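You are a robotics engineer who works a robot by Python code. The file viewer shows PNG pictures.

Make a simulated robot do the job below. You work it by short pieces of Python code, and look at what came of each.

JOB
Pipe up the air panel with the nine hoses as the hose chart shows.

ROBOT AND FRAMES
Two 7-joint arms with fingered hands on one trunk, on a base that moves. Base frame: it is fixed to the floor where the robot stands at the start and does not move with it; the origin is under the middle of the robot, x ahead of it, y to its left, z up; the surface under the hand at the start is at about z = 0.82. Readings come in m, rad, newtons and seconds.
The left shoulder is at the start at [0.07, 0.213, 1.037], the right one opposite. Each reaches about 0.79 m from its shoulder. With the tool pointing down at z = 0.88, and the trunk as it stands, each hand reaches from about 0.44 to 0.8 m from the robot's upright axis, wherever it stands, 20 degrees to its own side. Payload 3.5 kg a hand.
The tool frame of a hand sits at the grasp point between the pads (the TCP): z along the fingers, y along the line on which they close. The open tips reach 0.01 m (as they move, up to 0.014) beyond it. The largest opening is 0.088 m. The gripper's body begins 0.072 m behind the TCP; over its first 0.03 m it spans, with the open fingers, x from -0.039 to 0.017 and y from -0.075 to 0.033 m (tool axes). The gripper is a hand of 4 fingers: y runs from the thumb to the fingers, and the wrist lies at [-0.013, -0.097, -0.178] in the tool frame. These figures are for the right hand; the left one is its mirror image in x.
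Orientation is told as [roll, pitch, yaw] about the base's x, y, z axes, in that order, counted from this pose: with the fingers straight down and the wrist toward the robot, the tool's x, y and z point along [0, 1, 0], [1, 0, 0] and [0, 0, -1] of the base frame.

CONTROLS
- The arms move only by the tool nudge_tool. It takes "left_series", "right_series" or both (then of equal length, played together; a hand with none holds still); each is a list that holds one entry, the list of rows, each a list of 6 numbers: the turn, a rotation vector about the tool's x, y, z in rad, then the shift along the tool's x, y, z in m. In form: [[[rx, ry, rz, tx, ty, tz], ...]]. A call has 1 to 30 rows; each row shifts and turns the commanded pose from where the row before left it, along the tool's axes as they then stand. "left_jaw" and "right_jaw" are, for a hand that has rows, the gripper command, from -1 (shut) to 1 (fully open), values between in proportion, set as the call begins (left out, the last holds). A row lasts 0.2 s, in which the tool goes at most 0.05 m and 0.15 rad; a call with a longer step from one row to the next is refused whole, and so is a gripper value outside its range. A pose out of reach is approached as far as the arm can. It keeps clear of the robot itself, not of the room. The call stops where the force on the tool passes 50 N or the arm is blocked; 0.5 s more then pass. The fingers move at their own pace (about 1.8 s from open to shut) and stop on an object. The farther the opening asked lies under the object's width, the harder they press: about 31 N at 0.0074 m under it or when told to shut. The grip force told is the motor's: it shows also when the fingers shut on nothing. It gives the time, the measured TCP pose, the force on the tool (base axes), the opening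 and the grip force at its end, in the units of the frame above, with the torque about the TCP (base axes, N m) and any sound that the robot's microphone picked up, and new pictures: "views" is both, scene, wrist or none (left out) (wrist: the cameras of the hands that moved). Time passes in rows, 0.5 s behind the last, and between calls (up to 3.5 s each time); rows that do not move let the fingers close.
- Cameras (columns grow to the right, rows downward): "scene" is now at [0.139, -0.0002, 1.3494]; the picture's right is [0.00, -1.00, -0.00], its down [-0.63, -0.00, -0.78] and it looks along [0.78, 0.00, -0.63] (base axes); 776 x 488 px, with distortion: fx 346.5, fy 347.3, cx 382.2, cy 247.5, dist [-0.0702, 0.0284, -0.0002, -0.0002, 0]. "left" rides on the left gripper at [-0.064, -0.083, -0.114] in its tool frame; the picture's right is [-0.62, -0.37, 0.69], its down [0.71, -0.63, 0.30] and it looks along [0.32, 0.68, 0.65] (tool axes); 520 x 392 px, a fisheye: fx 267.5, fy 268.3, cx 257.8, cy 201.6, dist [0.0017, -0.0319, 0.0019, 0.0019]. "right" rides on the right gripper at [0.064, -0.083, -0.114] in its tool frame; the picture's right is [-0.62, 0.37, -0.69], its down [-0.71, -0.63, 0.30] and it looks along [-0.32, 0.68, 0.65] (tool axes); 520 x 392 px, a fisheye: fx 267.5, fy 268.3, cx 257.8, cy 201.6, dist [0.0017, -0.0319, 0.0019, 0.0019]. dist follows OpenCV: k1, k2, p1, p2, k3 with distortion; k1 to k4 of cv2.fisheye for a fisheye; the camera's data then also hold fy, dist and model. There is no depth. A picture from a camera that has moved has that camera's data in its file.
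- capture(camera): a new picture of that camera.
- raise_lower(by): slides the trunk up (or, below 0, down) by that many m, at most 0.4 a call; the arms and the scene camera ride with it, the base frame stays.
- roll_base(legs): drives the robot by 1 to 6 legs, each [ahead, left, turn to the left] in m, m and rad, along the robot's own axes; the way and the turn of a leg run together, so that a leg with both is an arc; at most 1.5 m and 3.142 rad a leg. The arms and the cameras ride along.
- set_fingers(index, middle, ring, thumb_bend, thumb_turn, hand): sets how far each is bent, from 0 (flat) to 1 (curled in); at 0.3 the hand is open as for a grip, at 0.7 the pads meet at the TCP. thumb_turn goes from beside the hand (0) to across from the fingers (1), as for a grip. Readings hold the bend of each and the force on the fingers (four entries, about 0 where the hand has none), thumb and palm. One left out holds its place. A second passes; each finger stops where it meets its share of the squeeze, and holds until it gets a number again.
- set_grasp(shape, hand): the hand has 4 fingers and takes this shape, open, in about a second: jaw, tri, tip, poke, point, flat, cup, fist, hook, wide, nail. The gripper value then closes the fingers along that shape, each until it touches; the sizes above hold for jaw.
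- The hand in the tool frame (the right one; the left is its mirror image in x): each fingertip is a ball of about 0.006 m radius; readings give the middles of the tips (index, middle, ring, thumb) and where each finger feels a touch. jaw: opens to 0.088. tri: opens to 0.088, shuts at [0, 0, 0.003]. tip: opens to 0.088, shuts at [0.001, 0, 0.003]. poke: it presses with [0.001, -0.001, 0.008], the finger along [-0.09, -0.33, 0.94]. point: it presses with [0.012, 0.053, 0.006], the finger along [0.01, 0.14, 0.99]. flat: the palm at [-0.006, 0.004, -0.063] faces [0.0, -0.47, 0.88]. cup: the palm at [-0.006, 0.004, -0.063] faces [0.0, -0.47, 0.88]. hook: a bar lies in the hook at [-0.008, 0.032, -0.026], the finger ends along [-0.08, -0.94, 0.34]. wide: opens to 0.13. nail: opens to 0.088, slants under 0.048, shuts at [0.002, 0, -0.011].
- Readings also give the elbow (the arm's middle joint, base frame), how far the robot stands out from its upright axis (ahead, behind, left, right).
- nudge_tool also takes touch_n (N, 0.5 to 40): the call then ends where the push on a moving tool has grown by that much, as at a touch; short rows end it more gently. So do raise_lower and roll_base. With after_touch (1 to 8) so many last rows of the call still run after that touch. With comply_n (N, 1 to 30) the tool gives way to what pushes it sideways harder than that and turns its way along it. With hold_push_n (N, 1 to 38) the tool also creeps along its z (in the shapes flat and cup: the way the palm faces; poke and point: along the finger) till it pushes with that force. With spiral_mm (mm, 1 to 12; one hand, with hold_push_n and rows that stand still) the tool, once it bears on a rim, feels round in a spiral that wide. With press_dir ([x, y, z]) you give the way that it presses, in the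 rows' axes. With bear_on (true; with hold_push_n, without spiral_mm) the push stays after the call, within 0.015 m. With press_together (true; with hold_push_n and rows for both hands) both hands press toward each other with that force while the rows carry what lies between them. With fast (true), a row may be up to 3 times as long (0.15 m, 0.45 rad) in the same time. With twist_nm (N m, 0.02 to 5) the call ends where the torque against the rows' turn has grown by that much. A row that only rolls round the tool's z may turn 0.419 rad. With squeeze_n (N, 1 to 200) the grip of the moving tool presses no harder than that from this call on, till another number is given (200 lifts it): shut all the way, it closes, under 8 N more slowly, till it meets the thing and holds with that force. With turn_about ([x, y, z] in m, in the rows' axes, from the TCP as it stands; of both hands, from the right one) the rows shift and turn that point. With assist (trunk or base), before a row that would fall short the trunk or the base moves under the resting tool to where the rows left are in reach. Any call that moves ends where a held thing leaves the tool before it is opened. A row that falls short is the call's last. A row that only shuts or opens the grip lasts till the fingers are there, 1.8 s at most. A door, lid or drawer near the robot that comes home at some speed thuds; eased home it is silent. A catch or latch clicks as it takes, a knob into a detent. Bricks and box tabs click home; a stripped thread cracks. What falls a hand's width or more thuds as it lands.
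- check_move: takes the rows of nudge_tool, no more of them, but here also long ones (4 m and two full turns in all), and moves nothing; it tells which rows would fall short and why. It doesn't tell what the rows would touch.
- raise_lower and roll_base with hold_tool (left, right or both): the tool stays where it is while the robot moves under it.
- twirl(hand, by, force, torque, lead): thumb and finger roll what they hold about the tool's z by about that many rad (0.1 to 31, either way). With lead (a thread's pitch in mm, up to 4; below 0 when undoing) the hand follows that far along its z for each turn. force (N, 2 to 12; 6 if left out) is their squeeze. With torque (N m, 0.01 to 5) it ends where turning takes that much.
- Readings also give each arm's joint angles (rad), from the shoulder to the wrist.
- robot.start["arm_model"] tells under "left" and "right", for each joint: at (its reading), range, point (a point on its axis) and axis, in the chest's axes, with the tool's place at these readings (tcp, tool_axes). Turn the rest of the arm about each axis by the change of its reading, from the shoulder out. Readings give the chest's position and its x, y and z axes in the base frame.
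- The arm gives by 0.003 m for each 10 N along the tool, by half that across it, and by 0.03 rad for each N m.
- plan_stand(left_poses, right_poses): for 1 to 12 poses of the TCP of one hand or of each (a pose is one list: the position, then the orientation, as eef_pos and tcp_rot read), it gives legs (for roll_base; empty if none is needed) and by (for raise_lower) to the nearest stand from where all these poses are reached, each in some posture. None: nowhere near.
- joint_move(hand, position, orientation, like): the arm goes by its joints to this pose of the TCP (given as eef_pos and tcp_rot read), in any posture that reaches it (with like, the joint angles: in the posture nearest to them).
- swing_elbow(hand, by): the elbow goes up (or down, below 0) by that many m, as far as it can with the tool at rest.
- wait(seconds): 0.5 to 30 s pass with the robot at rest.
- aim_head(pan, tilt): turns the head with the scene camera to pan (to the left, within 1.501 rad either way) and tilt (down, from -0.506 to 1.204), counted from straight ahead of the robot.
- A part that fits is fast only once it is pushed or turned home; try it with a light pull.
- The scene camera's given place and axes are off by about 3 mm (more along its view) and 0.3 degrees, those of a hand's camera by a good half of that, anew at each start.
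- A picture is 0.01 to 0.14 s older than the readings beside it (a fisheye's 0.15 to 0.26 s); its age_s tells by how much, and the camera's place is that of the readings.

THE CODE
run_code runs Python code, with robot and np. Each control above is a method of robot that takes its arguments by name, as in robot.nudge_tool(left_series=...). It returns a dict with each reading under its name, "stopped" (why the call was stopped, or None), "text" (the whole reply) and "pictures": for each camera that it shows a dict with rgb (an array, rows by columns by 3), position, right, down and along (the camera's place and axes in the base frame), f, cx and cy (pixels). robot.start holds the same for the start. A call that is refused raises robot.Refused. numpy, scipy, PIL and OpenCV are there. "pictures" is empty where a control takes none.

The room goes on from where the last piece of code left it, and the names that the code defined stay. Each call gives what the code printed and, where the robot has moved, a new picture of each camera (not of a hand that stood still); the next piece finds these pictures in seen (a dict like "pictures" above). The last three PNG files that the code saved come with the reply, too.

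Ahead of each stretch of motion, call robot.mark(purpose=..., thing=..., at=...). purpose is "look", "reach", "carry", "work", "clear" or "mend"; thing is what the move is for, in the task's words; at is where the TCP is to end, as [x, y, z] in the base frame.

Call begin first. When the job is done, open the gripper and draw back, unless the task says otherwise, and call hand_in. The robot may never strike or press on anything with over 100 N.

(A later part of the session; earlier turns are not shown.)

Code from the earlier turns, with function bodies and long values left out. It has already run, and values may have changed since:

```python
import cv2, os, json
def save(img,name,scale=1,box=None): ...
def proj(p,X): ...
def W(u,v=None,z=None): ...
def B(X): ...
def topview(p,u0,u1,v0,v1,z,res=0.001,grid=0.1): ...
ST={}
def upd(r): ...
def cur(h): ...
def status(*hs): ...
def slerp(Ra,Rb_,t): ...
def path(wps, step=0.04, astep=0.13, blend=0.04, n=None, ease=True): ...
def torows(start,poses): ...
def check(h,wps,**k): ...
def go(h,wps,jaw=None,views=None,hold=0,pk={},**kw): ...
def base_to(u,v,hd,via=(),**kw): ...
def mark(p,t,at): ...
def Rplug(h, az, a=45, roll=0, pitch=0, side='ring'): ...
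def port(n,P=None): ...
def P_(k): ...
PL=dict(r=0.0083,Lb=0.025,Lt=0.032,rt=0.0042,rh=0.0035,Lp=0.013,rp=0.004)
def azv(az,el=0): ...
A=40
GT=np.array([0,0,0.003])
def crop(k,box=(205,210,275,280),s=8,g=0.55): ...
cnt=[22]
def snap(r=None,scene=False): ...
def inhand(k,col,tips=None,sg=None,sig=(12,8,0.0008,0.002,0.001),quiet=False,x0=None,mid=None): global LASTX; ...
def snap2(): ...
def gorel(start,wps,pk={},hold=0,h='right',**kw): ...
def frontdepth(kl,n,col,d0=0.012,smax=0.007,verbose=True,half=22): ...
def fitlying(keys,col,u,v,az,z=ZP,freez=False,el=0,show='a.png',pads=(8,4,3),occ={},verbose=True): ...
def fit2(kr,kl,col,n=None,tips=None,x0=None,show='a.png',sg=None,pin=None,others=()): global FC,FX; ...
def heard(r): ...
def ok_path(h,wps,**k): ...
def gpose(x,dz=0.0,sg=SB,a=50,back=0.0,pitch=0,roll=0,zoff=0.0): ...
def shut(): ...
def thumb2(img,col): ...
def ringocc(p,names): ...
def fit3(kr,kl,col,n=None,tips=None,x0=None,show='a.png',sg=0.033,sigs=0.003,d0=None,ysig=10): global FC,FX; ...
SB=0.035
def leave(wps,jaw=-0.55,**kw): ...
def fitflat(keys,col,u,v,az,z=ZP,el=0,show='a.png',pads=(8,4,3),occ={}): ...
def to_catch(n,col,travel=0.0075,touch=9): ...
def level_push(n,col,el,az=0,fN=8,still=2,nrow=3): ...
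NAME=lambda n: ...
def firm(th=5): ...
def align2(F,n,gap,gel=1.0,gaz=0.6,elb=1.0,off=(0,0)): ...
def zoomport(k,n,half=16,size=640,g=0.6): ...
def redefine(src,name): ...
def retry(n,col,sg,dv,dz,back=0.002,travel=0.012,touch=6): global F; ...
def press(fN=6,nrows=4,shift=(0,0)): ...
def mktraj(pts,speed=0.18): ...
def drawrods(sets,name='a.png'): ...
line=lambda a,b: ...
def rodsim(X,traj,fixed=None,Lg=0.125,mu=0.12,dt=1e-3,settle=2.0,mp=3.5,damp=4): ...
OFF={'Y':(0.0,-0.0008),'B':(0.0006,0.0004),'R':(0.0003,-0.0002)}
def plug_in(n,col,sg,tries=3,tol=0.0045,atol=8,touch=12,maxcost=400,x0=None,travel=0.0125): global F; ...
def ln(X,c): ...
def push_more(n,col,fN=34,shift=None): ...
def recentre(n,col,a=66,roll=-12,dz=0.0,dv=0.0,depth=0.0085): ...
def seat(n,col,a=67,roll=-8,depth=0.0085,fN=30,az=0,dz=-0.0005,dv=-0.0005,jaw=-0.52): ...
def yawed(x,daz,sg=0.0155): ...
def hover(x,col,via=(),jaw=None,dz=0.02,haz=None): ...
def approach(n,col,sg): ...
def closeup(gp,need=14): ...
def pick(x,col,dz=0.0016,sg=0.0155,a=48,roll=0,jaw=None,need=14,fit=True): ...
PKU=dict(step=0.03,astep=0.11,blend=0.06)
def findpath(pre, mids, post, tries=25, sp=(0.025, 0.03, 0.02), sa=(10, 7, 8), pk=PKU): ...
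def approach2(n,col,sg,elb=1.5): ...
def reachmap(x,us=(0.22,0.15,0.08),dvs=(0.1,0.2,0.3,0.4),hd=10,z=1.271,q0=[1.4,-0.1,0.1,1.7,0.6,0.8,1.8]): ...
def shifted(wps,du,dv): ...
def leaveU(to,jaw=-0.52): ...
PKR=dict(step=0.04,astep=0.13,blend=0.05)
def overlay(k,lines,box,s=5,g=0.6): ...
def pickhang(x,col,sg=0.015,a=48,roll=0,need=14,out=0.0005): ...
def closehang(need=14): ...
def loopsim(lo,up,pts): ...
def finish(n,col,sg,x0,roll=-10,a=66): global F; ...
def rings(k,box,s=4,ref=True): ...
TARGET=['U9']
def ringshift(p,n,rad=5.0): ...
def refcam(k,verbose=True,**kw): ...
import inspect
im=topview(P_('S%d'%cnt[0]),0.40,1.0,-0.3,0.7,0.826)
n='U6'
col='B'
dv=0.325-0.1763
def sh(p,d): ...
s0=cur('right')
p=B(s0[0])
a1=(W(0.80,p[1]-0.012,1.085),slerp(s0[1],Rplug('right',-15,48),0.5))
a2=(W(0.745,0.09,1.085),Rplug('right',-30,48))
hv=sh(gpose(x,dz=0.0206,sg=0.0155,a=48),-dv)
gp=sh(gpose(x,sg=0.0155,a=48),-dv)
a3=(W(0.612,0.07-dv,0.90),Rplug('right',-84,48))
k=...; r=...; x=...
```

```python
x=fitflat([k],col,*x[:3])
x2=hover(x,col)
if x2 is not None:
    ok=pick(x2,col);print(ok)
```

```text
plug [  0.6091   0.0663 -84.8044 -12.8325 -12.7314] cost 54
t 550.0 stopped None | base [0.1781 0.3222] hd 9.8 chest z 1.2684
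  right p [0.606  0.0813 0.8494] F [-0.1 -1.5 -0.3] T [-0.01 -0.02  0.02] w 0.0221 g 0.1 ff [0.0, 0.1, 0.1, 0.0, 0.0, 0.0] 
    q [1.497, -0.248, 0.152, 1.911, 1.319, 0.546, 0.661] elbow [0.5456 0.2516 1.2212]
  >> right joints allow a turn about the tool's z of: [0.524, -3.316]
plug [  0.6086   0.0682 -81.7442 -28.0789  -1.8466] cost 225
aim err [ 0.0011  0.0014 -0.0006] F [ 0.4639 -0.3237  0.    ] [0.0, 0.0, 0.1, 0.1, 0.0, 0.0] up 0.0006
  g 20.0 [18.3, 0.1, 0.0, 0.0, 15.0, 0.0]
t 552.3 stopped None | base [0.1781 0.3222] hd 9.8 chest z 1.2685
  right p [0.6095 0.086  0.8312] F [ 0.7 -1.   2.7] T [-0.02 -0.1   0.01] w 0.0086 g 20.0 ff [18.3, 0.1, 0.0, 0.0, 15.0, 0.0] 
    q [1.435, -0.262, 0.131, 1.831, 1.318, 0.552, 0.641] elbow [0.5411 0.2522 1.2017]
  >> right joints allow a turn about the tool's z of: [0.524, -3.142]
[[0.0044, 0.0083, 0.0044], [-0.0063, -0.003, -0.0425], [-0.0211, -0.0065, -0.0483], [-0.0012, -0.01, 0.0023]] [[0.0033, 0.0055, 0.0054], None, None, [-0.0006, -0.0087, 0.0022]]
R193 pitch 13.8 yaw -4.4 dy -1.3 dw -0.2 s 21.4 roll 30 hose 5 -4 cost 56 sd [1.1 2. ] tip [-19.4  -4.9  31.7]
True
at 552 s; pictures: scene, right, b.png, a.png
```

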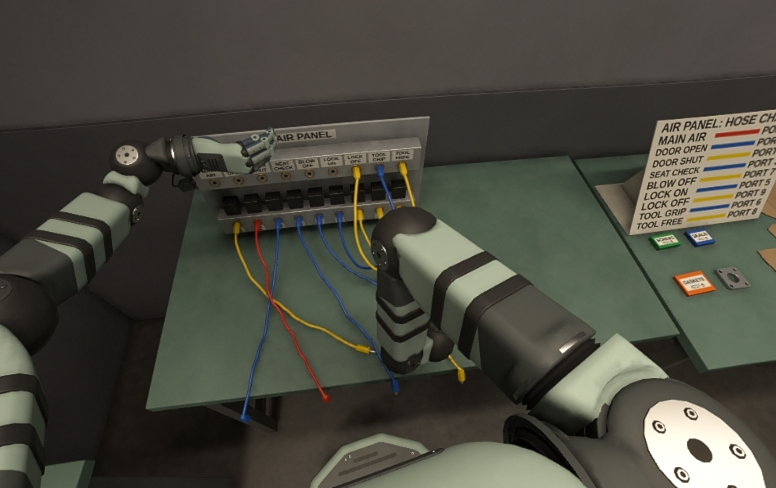

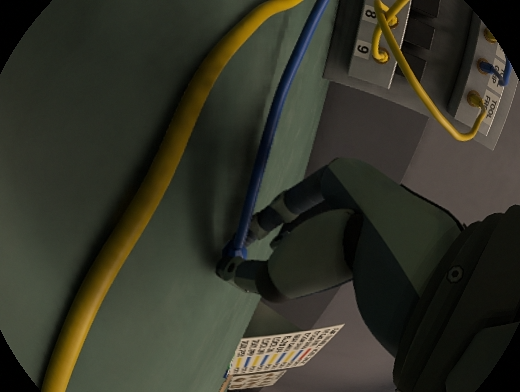

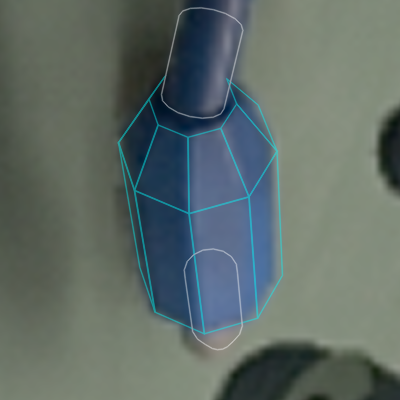

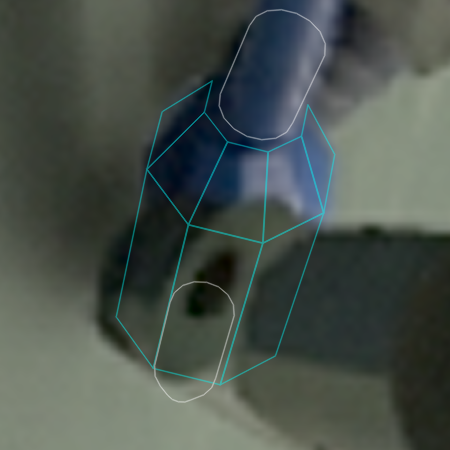

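```python
print(PL,GT,A,SB)
save(cv2.resize(crop('R193',(190,200,300,310),5),(660,660)),'a.png')
print(B(np.array(ST['right_eef_pos'])) if 'right_eef_pos' in ST else ST.keys())
```

```text
{'r': 0.0074, 'Lb': 0.0215, 'Lt': 0.03, 'rt': 0.004, 'rh': 0.0033, 'Lp': 0.014, 'rp': 0.0028} [0.    0.    0.003] 40 0.035
[0.6095 0.086  0.8312]
at 552 s; pictures: a.png
```

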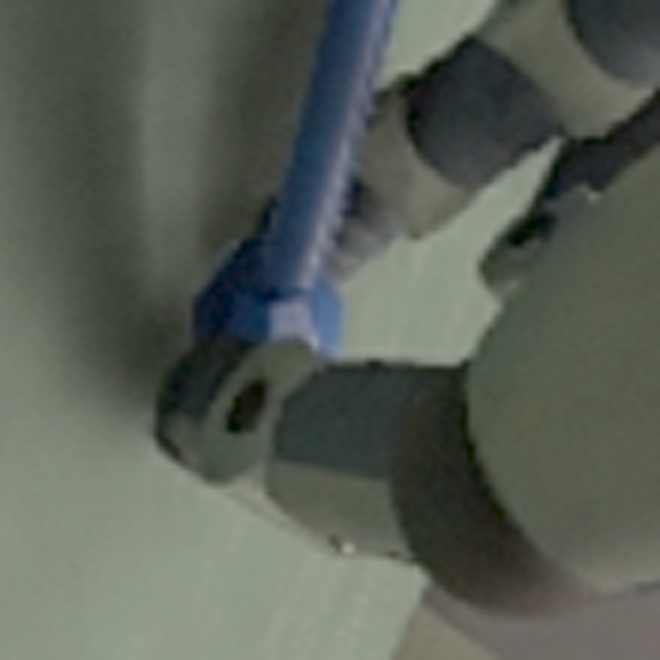

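```python
H0=-10;HS=12
endp=(W(0.785,port(n)[1]-0.01,1.06),Rplug('right',0,48,pitch=3,roll=-8))
mark('carry','free plug of the blue hose from port 5 to LOCK ON',W(port(n)+[-0.025,0,0.005]))
s0=cur('right')
r=go('right',[(s0[0]+W(0,0.004,0.03),s0[1])],pk=dict(step=0.015),hold=1);status('right');print(ST['right_fingertips'])
k=snap();ct,tt,im=inhand(k,col,sg=0.018,sig=(12,3,0.0008,0.002,0.003));save(im,'a.png')
```

```text
t 553.6 stopped None | base [0.1781 0.3222] hd 9.8 chest z 1.2683
  right p [0.6067 0.0924 0.8614] F [ 1.1  0.3 -0.3] T [0.01 0.   0.02] w 0.0069 g 20.1 ff [19.0, 0.1, 0.0, 0.1, 18.9, 0.0] 
    q [1.534, -0.272, 0.169, 1.946, 1.333, 0.531, 0.672] elbow [0.5457 0.2553 1.2294]
  >> right joints allow a turn about the tool's z of: [0.524, -3.142]
[[0.0012, 0.0085, 0.0028], [-0.007, -0.0023, -0.0489], [-0.0207, -0.0044, -0.0553], [0.0008, -0.0125, 0.0021]]
R194 pitch 8.6 yaw -1.1 dy 1.1 dw 0.4 s 23.4 roll -2 hose 0 1 cost 33 sd [1.3 2. ] tip [-23.4  -1.6  30.8]
at 554 s; pictures: scene, right, a.png
```

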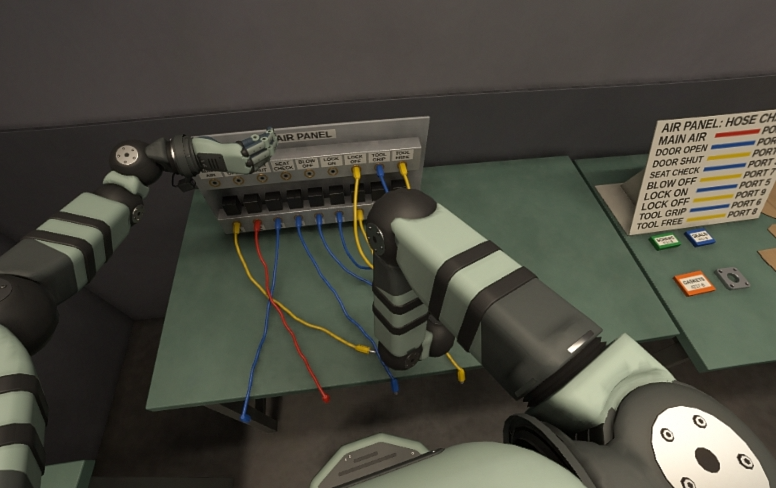

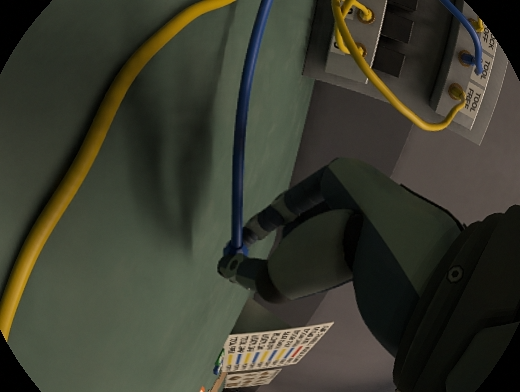

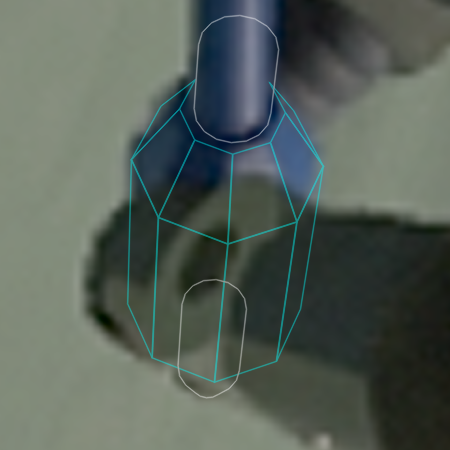

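```python
wps=findpath([],[(0.595,0.19,0.93,-70,0,0),(0.645,0.29,1.04,-38,3,-3),(0.73,0.335,1.085,-8,5,-6)],[endp])
if wps:
    r=go('right',wps,pk=PKU,hold=1);status('right');print(ST['right_fingertips'])
    kr,kl=snap2()
    F=fit2(kr,kl,col,n,sg=0.019,x0=[8,0,0,0.0005,0.019,0,-12,0,0,0],show='b.png')
```

```text
try 3 [array([0.585, 0.185, 0.957]), array([0.676, 0.311, 1.056]), array([0.741, 0.332, 1.063])]
t 558.3 stopped None | base [0.1781 0.3222] hd 9.8 chest z 1.2681
  right p [0.7835 0.3389 1.0573] F [-0.3  0.2 -0.3] T [ 0.02 -0.02  0.  ] w 0.0069 g 19.8 ff [18.7, 0.1, 0.0, 0.0, 18.7, 0.0] 
    q [2.194, 0.291, 0.459, 1.866, -0.023, 0.403, -1.951] elbow [0.5407 0.0955 1.4125]
  >> right joints allow a turn about the tool's z of: [2.269, -1.396]
[[0.0012, 0.0085, 0.0028], [-0.007, -0.0023, -0.0489], [-0.0223, -0.004, -0.0545], [0.0011, -0.0124, 0.0021]]
R195 pitch -3.3 yaw -0.2 dy 3.3 dw 3.0 s 24.5 gapL [-0.2 -1.6] cost 605 | tip rel U6 [-44.7  -7.3  32.1] az 1.8 el 14.4
at 558 s; pictures: scene, right, b.png
```

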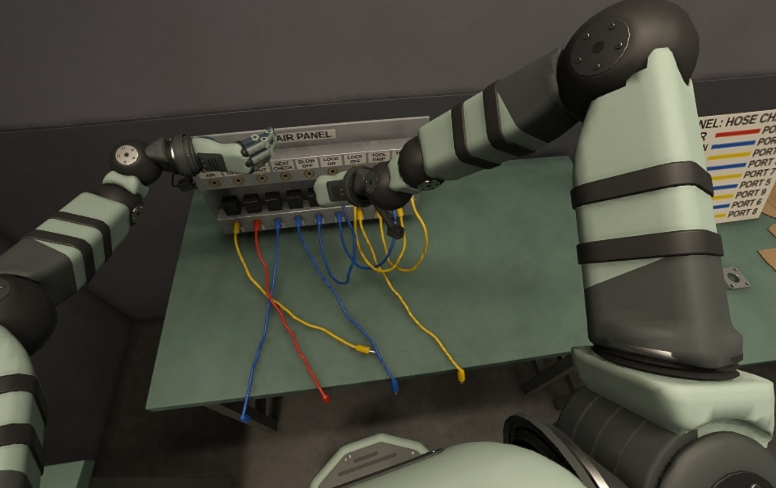

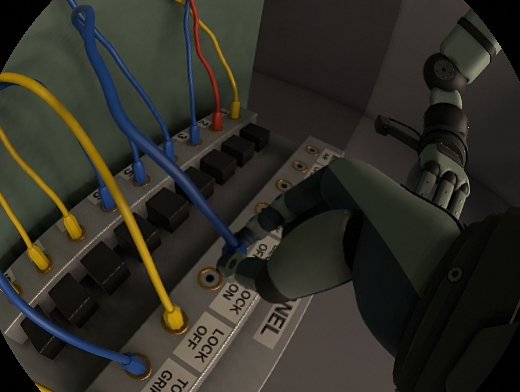

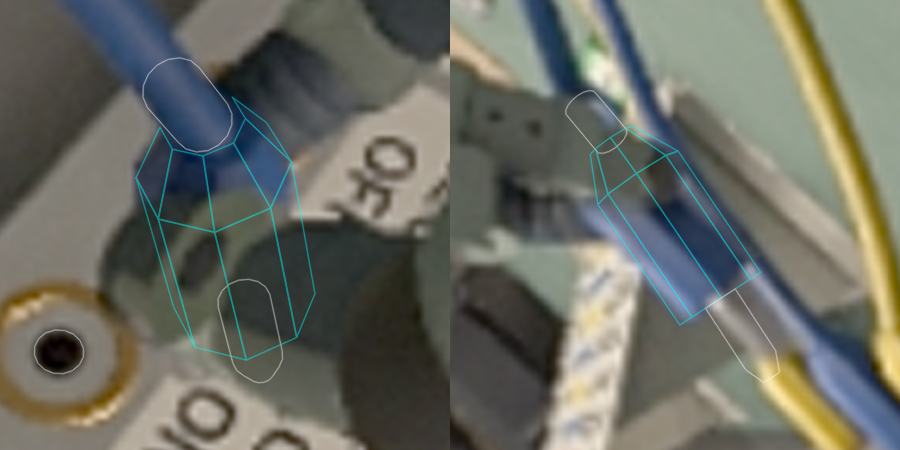

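```python
pl=refcam(kl);c=proj(pl,F['cl']);print(c)
x0,y0=int(c[0])-30,int(c[1])-36
im=crop(kl,(x0,y0,x0+60,y0+60),14);save(im,'a.png');print(x0,y0,im.shape)
```

```text
L195 ['U4', 'U5', 'U6'] corr [-0.2  2.2  1.   0.9  0.6 -0.2] res 0.04
  shift [0.5 0.5] 0.162
[350.2681 120.9451]
320 84 (840, 840, 3)
at 558 s; pictures: a.png
```

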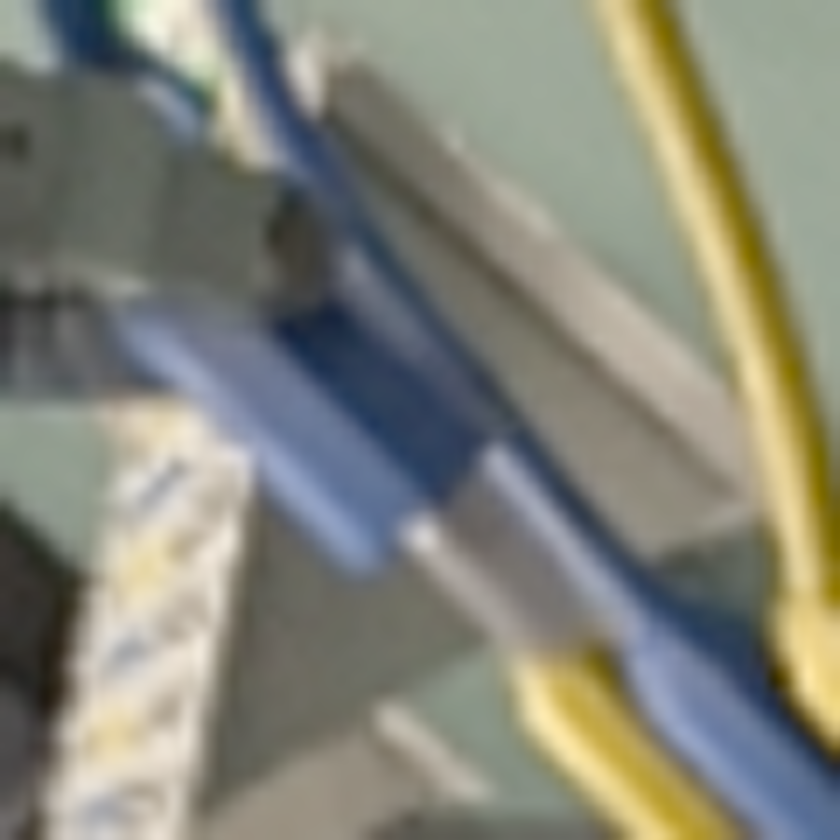

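```python
src=inspect.getsource(fit2).replace("    def geo(x):\n","    for poly in OCL.get(kl,[]): cv2.fillPoly(oc0,[np.round(np.array(poly)).astype(np.int32)],1)\n    def geo(x):\n",1)
OCL={}
redefine(src,'fit2')
z2=lambda pts:[(x0+a/14-0.5,y0+b/14-0.5) for a,b in pts]
OCL[kl]=[z2([(170,0),(300,0),(420,240),(700,560),(840,600),(840,840),(680,840),(590,620),(460,440),(320,260)]),z2([(0,0),(130,0),(130,70),(0,70)])]
F=fit2(kr,kl,col,n,sg=0.021,x0=[8,0,0,0.0005,0.021,0,-12,0,0,0],show='b.png',pin=np.array([359.9,129.6]))
```

```text
R195 pitch 6.7 yaw -0.3 dy 1.1 dw 1.2 s 22.8 gapL [-0.  -0.3] cost 137 | tip rel U6 [-45.5 -10.1  27.8] az 0.2 el 4.5
at 558 s; pictures: b.png
```

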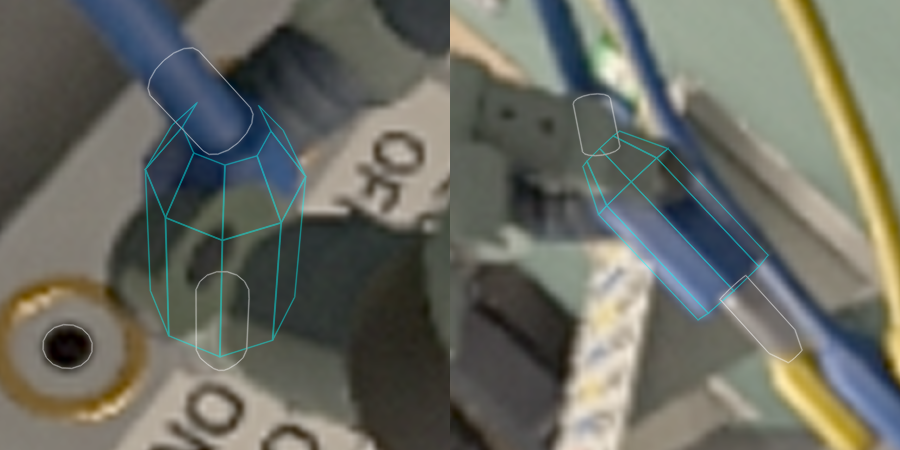

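```python
sg=0.022
mark('carry','blue hose plug into LOCK ON',W(port(n)+[-0.028,0,0.003]))
w=align2(F,n,0.0075,elb=1.5,gaz=0.9,off=OFF[col])
r=gorel(F['tool'],[(w[0]+W(-0.015,0,0.003),w[1]),w],pk=dict(step=0.022,blend=0.015),hold=2);status('right')
kr,kl=snap2();F=fit2(kr,kl,col,n,show='a.png',sg=sg,x0=FX)
```

```text
t 559.6 stopped None | base [0.1781 0.3222] hd 9.8 chest z 1.2674
  right p [0.8234 0.3485 1.035 ] F [-0.3 -0.4  0.5] T [-0.02 -0.01  0.01] w 0.0069 g 20.4 ff [18.6, 0.0, 0.0, 0.0, 18.7, 0.0] 
    q [2.084, 0.237, 0.471, 1.6, -0.017, 0.173, -1.888] elbow [0.5547 0.116  1.3861]
  >> right joints allow a turn about the tool's z of: [3.316, -1.571]
R196 pitch 4.2 yaw -0.6 dy 0.6 dw 1.3 s 21.7 gapL [-0.4  1.1] cost 58 | tip rel U6 [-7.5  0.2  3.4] az 0.1 el 1.1
at 560 s; pictures: scene, right, a.png
```

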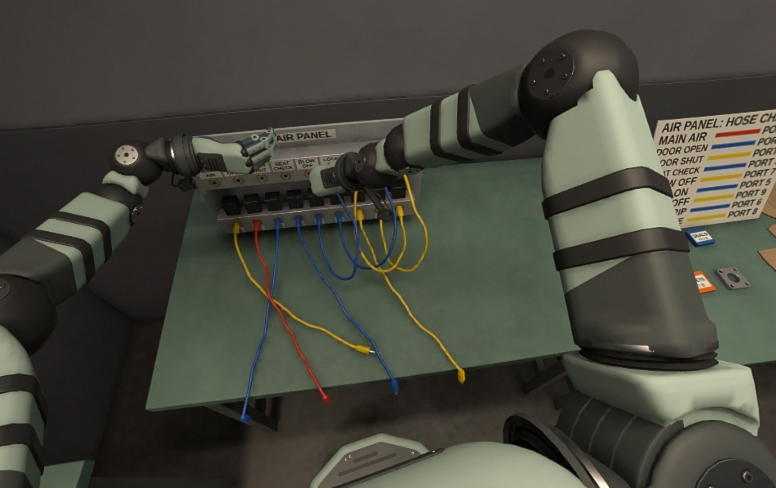

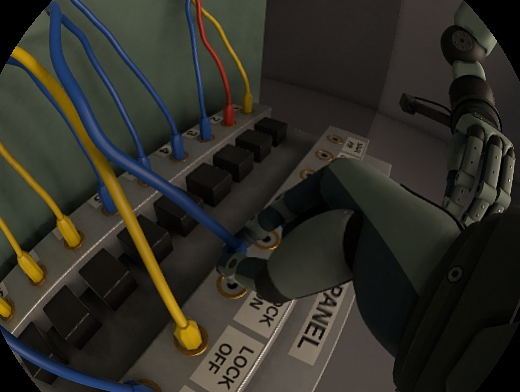

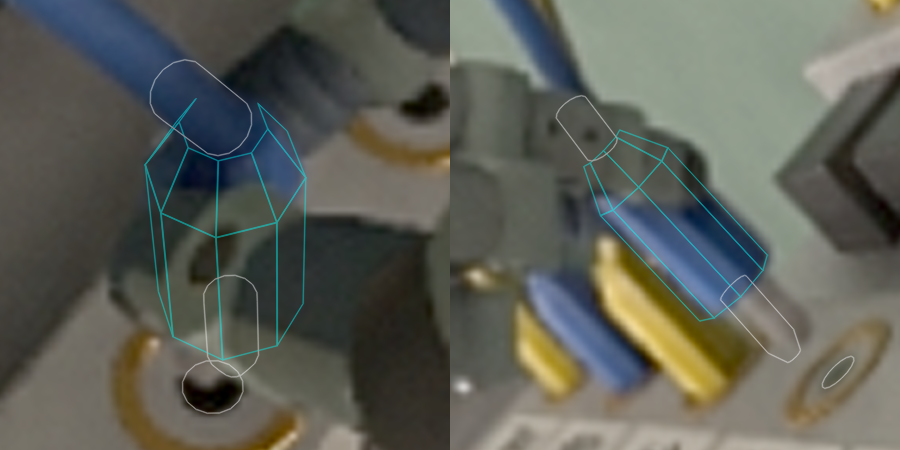

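```python
def zpin(kl,F,half=25,s=16):
    global ZX
    pl=F['pl'];c=proj(pl,F['cl']+F['tw']*0.003);x0,y0=int(c[0])-half,int(c[1])-half
    im=crop(kl,(x0,y0,x0+2*half,y0+2*half),s).copy();ZX=(x0,y0,s)
    for X,cc in((F['cl']+F['tw']*PL['Lp'],(255,0,0)),(W(port(n)),(0,255,0))):
        q=(proj(pl,X)-[x0,y0]+0.5)*s;cv2.circle(im,(int(q[0]),int(q[1])),3,cc,-1)
    save(im,'a.png')
def zpx(a,b): return np.array([ZX[0]+a/ZX[2]-0.5,ZX[1]+b/ZX[2]-0.5])
zpin(kl,F)
```

```text
at 560 s; pictures: a.png
```

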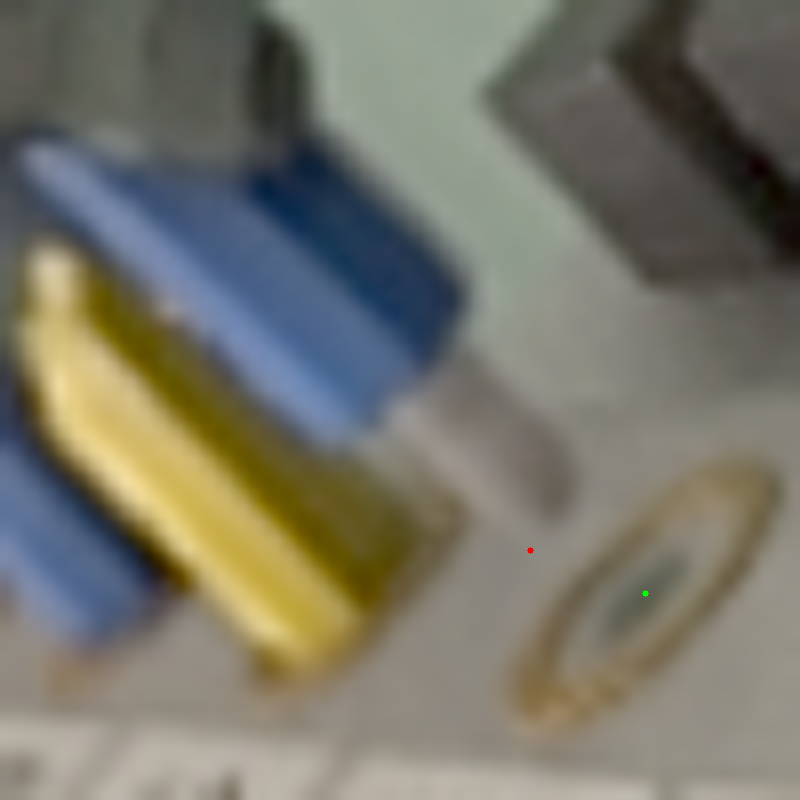

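```python
F=fit2(kr,kl,col,n,show='a.png',sg=sg,x0=FX,pin=zpx(551,520))
```

```text
R196 pitch 8.9 yaw -0.7 dy 0.1 dw 0.9 s 21.4 gapL [-0.6  1.7] cost 64 | tip rel U6 [-7.8 -0.6  1.2] az -0.7 el -3.5
at 560 s; pictures: a.png
```

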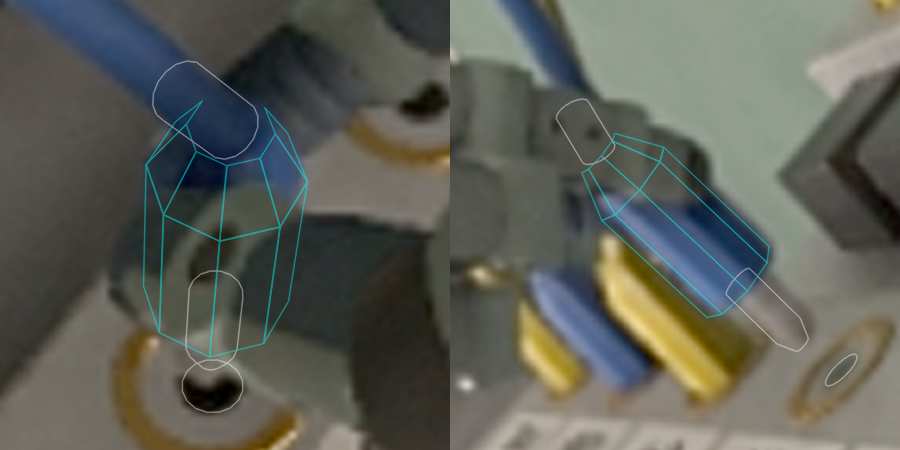

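```python
def insert(n,col,sg,off=(0,0),elb=0.5,touch=12,travel=0.0125):
    global F
    e=F['e'];an=np.degrees(np.arccos(F['t'][0]));x0=FX
    g=max(min(-e[0]-0.001,0.0035),0.002);w1=align2(F,n,g,off=np.array(off),elb=elb);w2=(w1[0]+W(g+travel,0,0),w1[1])
    rows=torows(F['tool'],path([F['tool'],w1],n=2 if an>3 else 1,ease=False)+path([w1,w2],step=0.0028,ease=False))+[[0.]*6]
    r=upd(robot.nudge_tool(right_series=[rows],touch_n=touch));status('right')
    kr,kl=snap2();F=fit2(kr,kl,col,n,show='c.png',sg=sg,x0=x0)
    dp,im=frontdepth(kl,n,col,d0=max(F['e'][0],0),smax=0.005);save(np.hstack([zoomport(kr,n,size=450),zoomport(kl,n,size=450),im]),'b.png')
    return dp
mark('work','push the blue hose plug into LOCK ON',W(port(n)+[-0.028,0,0.003]))
dp=insert(n,col,0.0215,off=(0.0002,0),elb=0.5);print(dp)
```

```text
t 561.7 stopped None | base [0.178  0.3223] hd 9.8 chest z 1.2677
  right p [0.8383 0.3511 1.0324] F [-7.1  0.5  0.3] T [ 0.02  0.03 -0.04] w 0.0072 g 19.8 ff [19.8, 0.0, 0.0, 0.1, 19.8, 0.1] 
    q [2.04, 0.222, 0.457, 1.531, -0.058, 0.178, -1.925] elbow [0.5586 0.1212 1.3769]
  >> right joints allow a turn about the tool's z of: [3.142, -1.571]
R197 pitch 3.7 yaw -1.0 dy 0.3 dw 1.7 s 21.9 gapL [-0.4  0.4] cost 89 | tip rel U6 [7.  1.2 1.8] az 0.4 el 4.3
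L197 U6 depth 7.3 dz 0.2 cost 14
0.007301842933618347
at 562 s; pictures: scene, right, c.png, b.png
```

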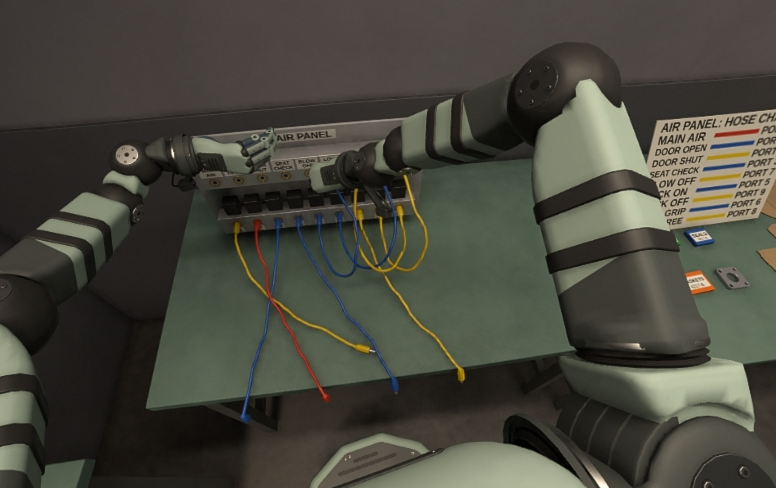

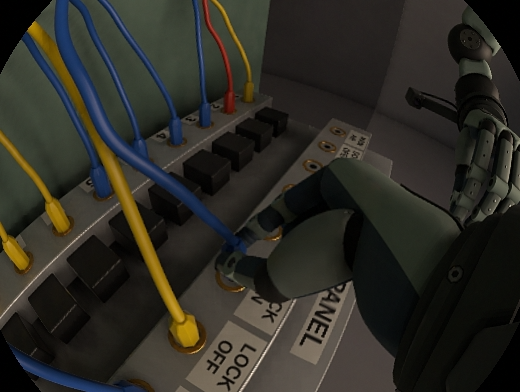

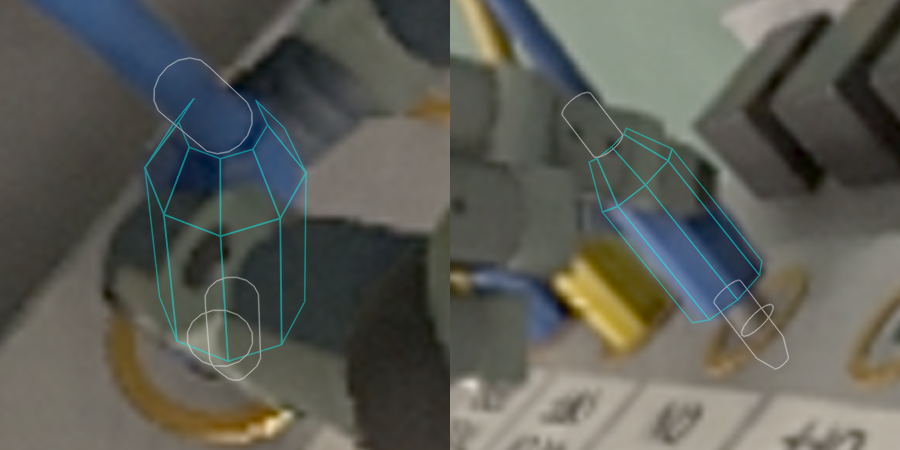

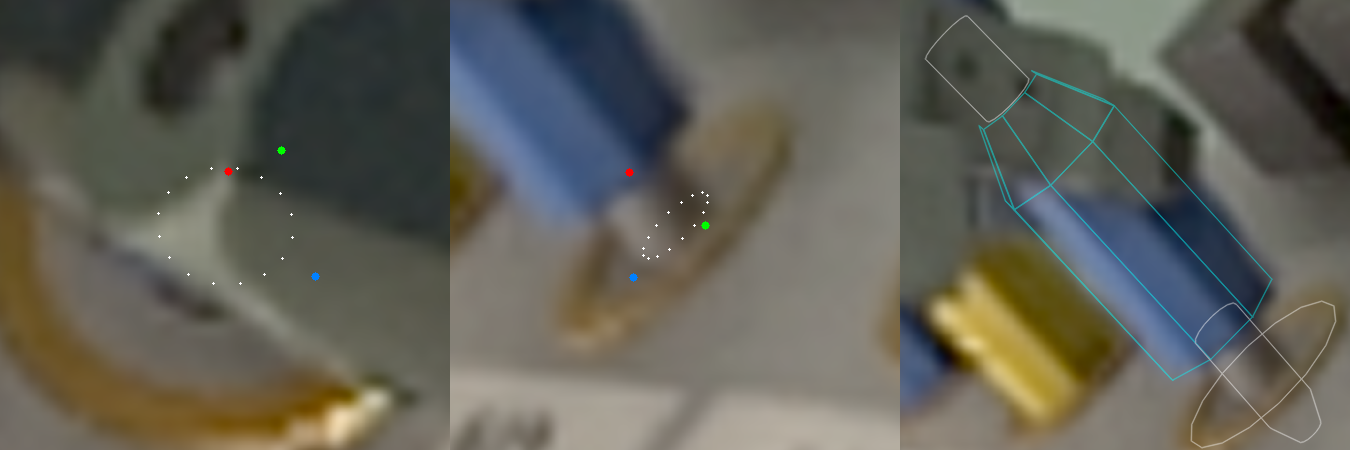

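```python
ok=seat(n,col,roll=-10,a=66);print(ok)
```

```text
regrip err [ 0.0006 -0.0013 -0.0002] None
L198 U6 depth 7.4 dz -0.0 cost 11
w 0.0017 [3.8, 0.1, 0.0, 0.0, 2.6, 0.1] [[0.0014, 0.0025, 0.0062], None, None, [-0.0002, -0.0054, 0.0052]] err [ 0.0005 -0.      0.0006] [-1.7571  1.3125  0.8   ]
t 566.3 stopped None | base [0.1779 0.3222] hd 9.8 chest z 1.2684
  right p [0.837  0.3505 1.0298] F [-25.1   0.7   1.5] T [-0.02  0.07 -0.1 ] w 0.0037 g 4.8 ff [12.8, 0.0, 0.1, 0.0, 12.1, 0.0] 
    q [1.977, 0.199, 0.384, 1.618, -0.241, 0.541, -2.189] elbow [0.5625 0.1262 1.3592]
  >> right joints allow a turn about the tool's z of: [4.887, -1.222]
  >> heard: snap
[ 0.0106  0.0017 -0.0005] [[0.0012, 0.0039, 0.0036], [-0.008, -0.0036, -0.0425], [-0.021, -0.0055, -0.0488], [0.0019, -0.0126, 0.0021]]
L199 U6 depth 13.1 dz 0.7 cost 9
True
at 567 s; pictures: scene, right, left, c.png, b.png
```

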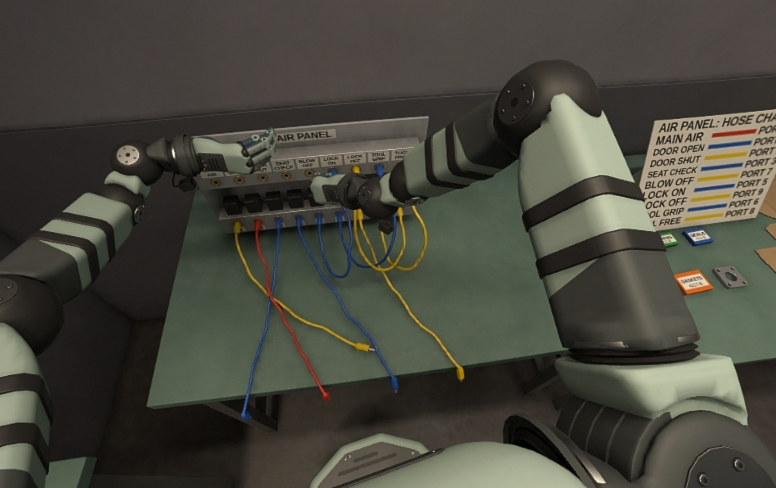

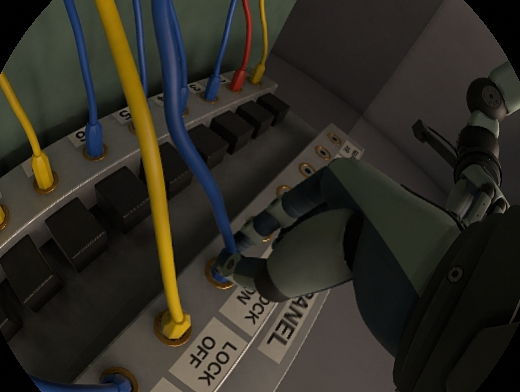

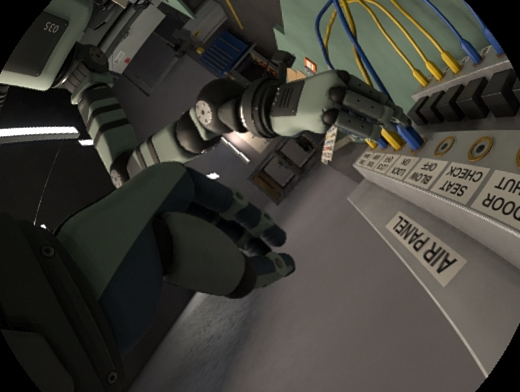

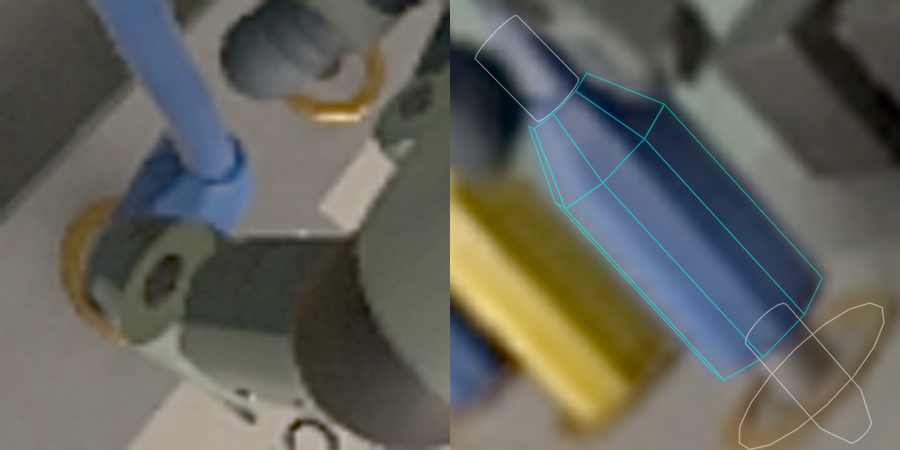

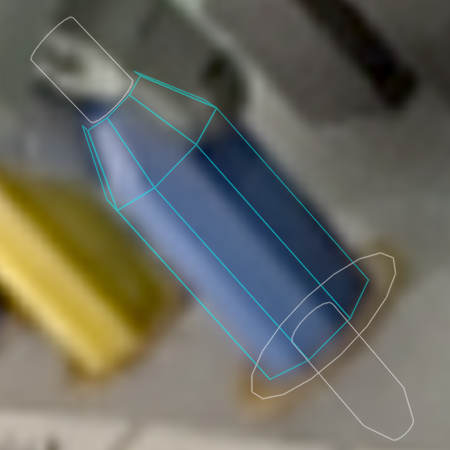

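```python
n='U5';col='Y';TARGET[0]=n
k=snap(scene=True);ks='S%d'%cnt[0]
x=fitlying(['S190',ks],col,0.460,0.127,-165,z=0.797,el=-55,freez=True,pads=(12,6,3,3))
print(np.array(x[[0,1,3]])-azv(x[2],x[4])*0.03)
```

```text
plug [   0.4581    0.1252 -159.273     0.8039  -42.6237   21.669    13.9861] cost 62
[0.4788 0.133  0.8242]
at 567 s; pictures: a.png
```

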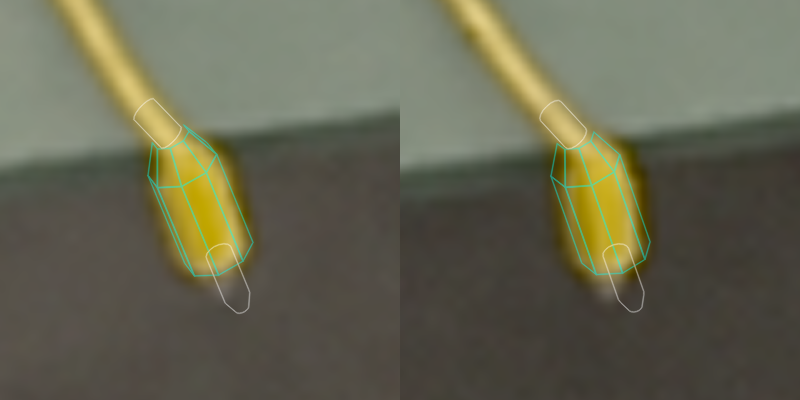

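```python
x=np.array([0.459,0.127,-168,0.800,-50,0,0.])
dv=0.375-0.3222
s0=cur('right');p=B(s0[0])
a1=(W(0.80,p[1]-0.012,1.085),slerp(s0[1],Rplug('right',-15,48),0.5))
a2=(W(0.755,0.24,1.10),Rplug('right',-22,48))
a3=(W(0.68,0.15-dv,1.04),Rplug('right',-58,48,pitch=-15))
h=gpose(x,sg=0.014,a=44);hv=(h[0]-h[1][:,2]*0.035,h[1])
m=(W(0.57,0.107-dv,0.90),Rplug('right',-120,48,pitch=-35))
print(B(hv[0]))
if ok_path('right',[a1,a2,a3],step=0.04,blend=0.04):
    print(ok_path('right',[a1,a2,a3,m,sh(hv,-dv)],step=0.04,blend=0.04))
    mark('clear','blue hose plug in LOCK ON',a3[0])
    r=leave([a1,a2,a3],jaw=-0.52,squeeze_n=20);status('right')
    if not r['stopped']:
        mark('reach','free plug of the yellow hose from port 7',h[0])
        r=base_to(0.18,0.375,10);status('right')
        k=snap(r,scene=True)
else: check('right',[a1,a2,a3])
```

```text
[0.4639 0.128  0.8485]
True
t 570.6 stopped None | base [0.1781 0.3222] hd 9.8 chest z 1.2672
  right p [0.6812 0.096  1.0382] F [0.  0.3 0.6] T [-0.02 -0.01  0.03] w 0.0225 g 0.2 ff [0.1, 0.1, 0.1, 0.0, 0.0, 0.0] 
    q [2.47, 0.63, 0.241, 2.365, 0.607, 0.763, -0.871] elbow [ 0.4844 -0.0116  1.4386]
  >> right joints allow a turn about the tool's z of: [0.0, -2.618]
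t 572.1 stopped None | base [0.1818 0.3758] hd 10.1 chest z 1.2669
  right p [0.6848 0.1526 1.0376] F [-0.2  0.3  0.4] T [-0.03 -0.01  0.  ] w 0.0225 g 0.1 ff [0.0, 0.0, 0.0, 0.0, 0.0, 0.0] 
    q [2.47, 0.628, 0.241, 2.365, 0.607, 0.763, -0.869] elbow [0.4837 0.0429 1.4392]
at 572 s; pictures: scene, right, left
```

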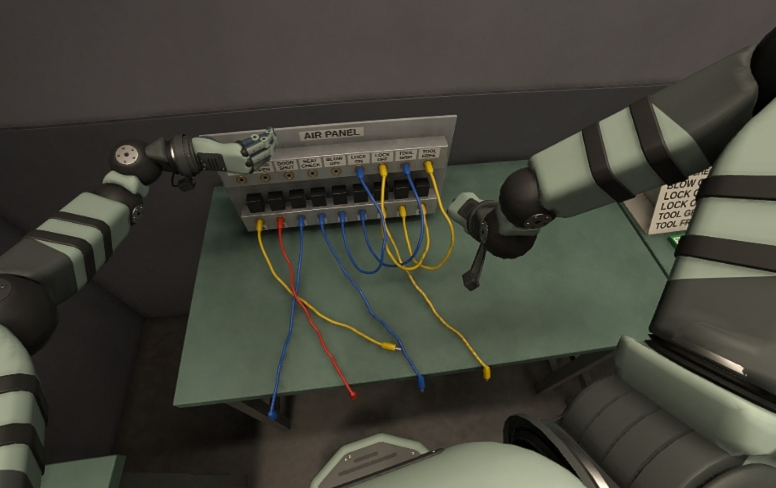

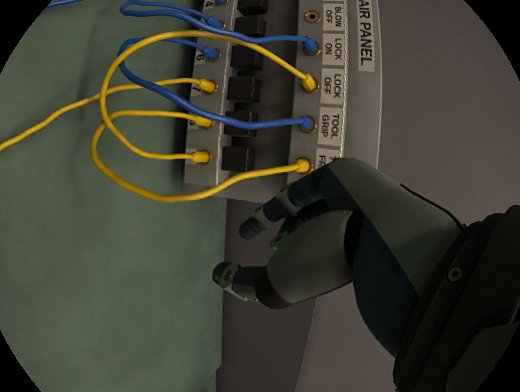

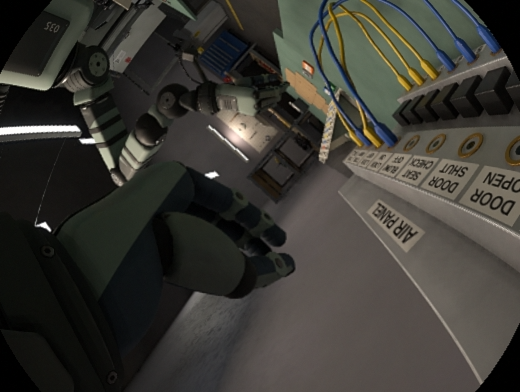

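```python
ks='S%d'%cnt[0]
wps=findpath([],[(0.57,0.107,0.90,-120,-35,0)],[hv],pk=PKR)
if wps:
    r=go('right',wps,pk=PKR,hold=2);status('right')
    k=snap()
    x1=fitlying([k,ks,'S190'],col,*x[:3],z=x[3],el=x[4],freez=True,pads=(12,6,3,3))
    print(np.array(x1[[0,1,3]])-azv(x1[2],x1[4])*0.03)
```

```text
try 0 [array([0.57 , 0.107, 0.9  ])]
t 577.0 stopped None | base [0.1817 0.3755] hd 10.1 chest z 1.2663
  right p [0.463  0.1249 0.8491] F [-0.   0.8 -0.5] T [0.02 0.01 0.02] w 0.0225 g 0.0 ff [0.0, 0.0, 0.0, 0.1, 0.0, 0.0] 
    q [1.52, -0.037, 0.321, 2.347, 1.21, 0.497, 2.393] elbow [0.5689 0.2476 1.2225]
  >> right joints allow a turn about the tool's z of: [2.443, -0.524]
plug [   0.4613    0.125  -162.3829    0.7946  -62.252    33.9211   29.418 ] cost 179
[0.4746 0.1292 0.8211]
at 577 s; pictures: scene, right, a.png
```

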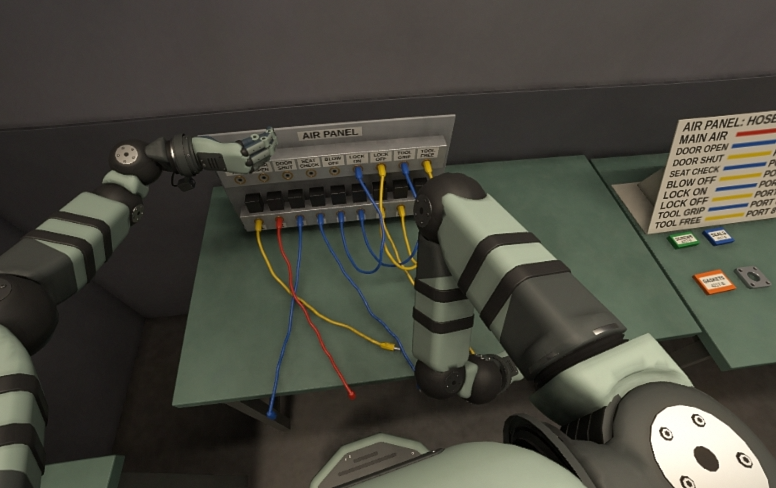

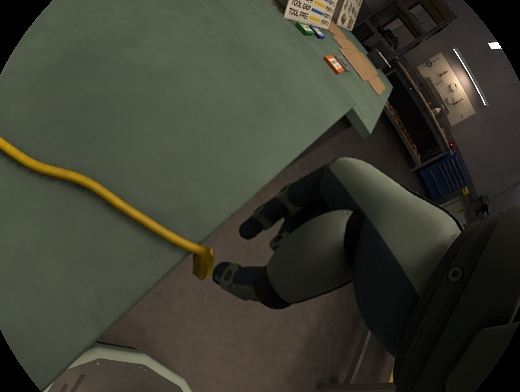

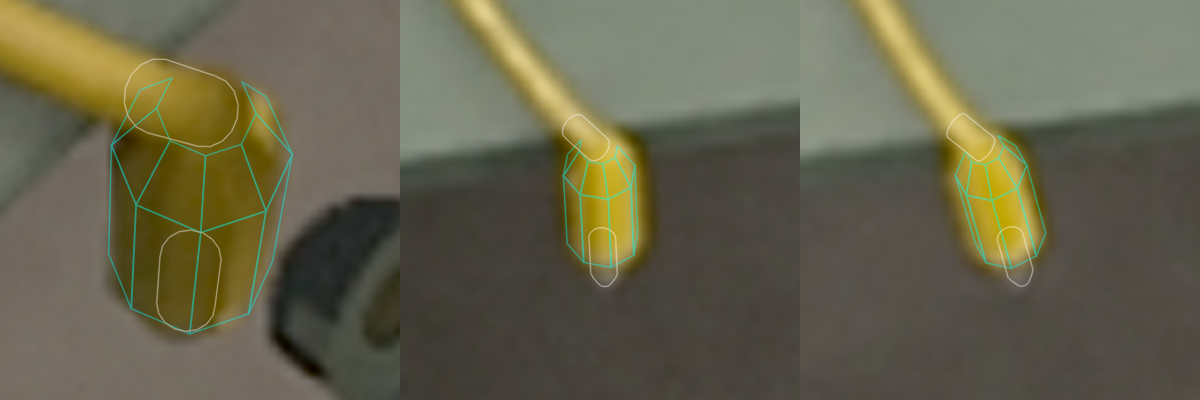

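```python
x=x1.copy();x[3]+=0.0015;x[4]=-60
gp=gpose(x,sg=0.015,a=48);print(B(gp[0]),B(gp[1][:,2]))
if ok_path('right',[(gp[0]-gp[1][:,2]*0.018,gp[1]),gp],step=0.012):
    gp=pickhang(x,col);status('right')
else: check('right',[gp])
```

```text
[0.4678 0.1271 0.812 ] [ 0.1982  0.0629 -0.9781]
aim err [-0.0014  0.0004  0.0019] F [-3.6428 -0.6481  4.9   ] [6.0, 0.0, 0.0, 0.0, 0.1, 0.0] None
plug [   0.4632    0.1207 -145.1663    0.7958  -61.6729   22.5821   35.8431] cost 89
grip point in tool [0.0006 0.0033 0.0056]
t 578.5 stopped None | base [0.1816 0.3755] hd 10.0 chest z 1.2673
  right p [0.4663 0.1275 0.8144] F [-3.6 -0.6  4.9] T [-0.12 -0.06 -0.09] w 0.0222 g 0.1 ff [6.0, 0.0, 0.0, 0.0, 0.1, 0.0] 
    q [1.339, -0.18, 0.185, 2.231, 1.237, 0.637, 2.55] elbow [0.5448 0.2835 1.1733]
  >> right joints allow a turn about the tool's z of: [2.618, -0.349]
at 579 s; pictures: scene, right, b.png
```

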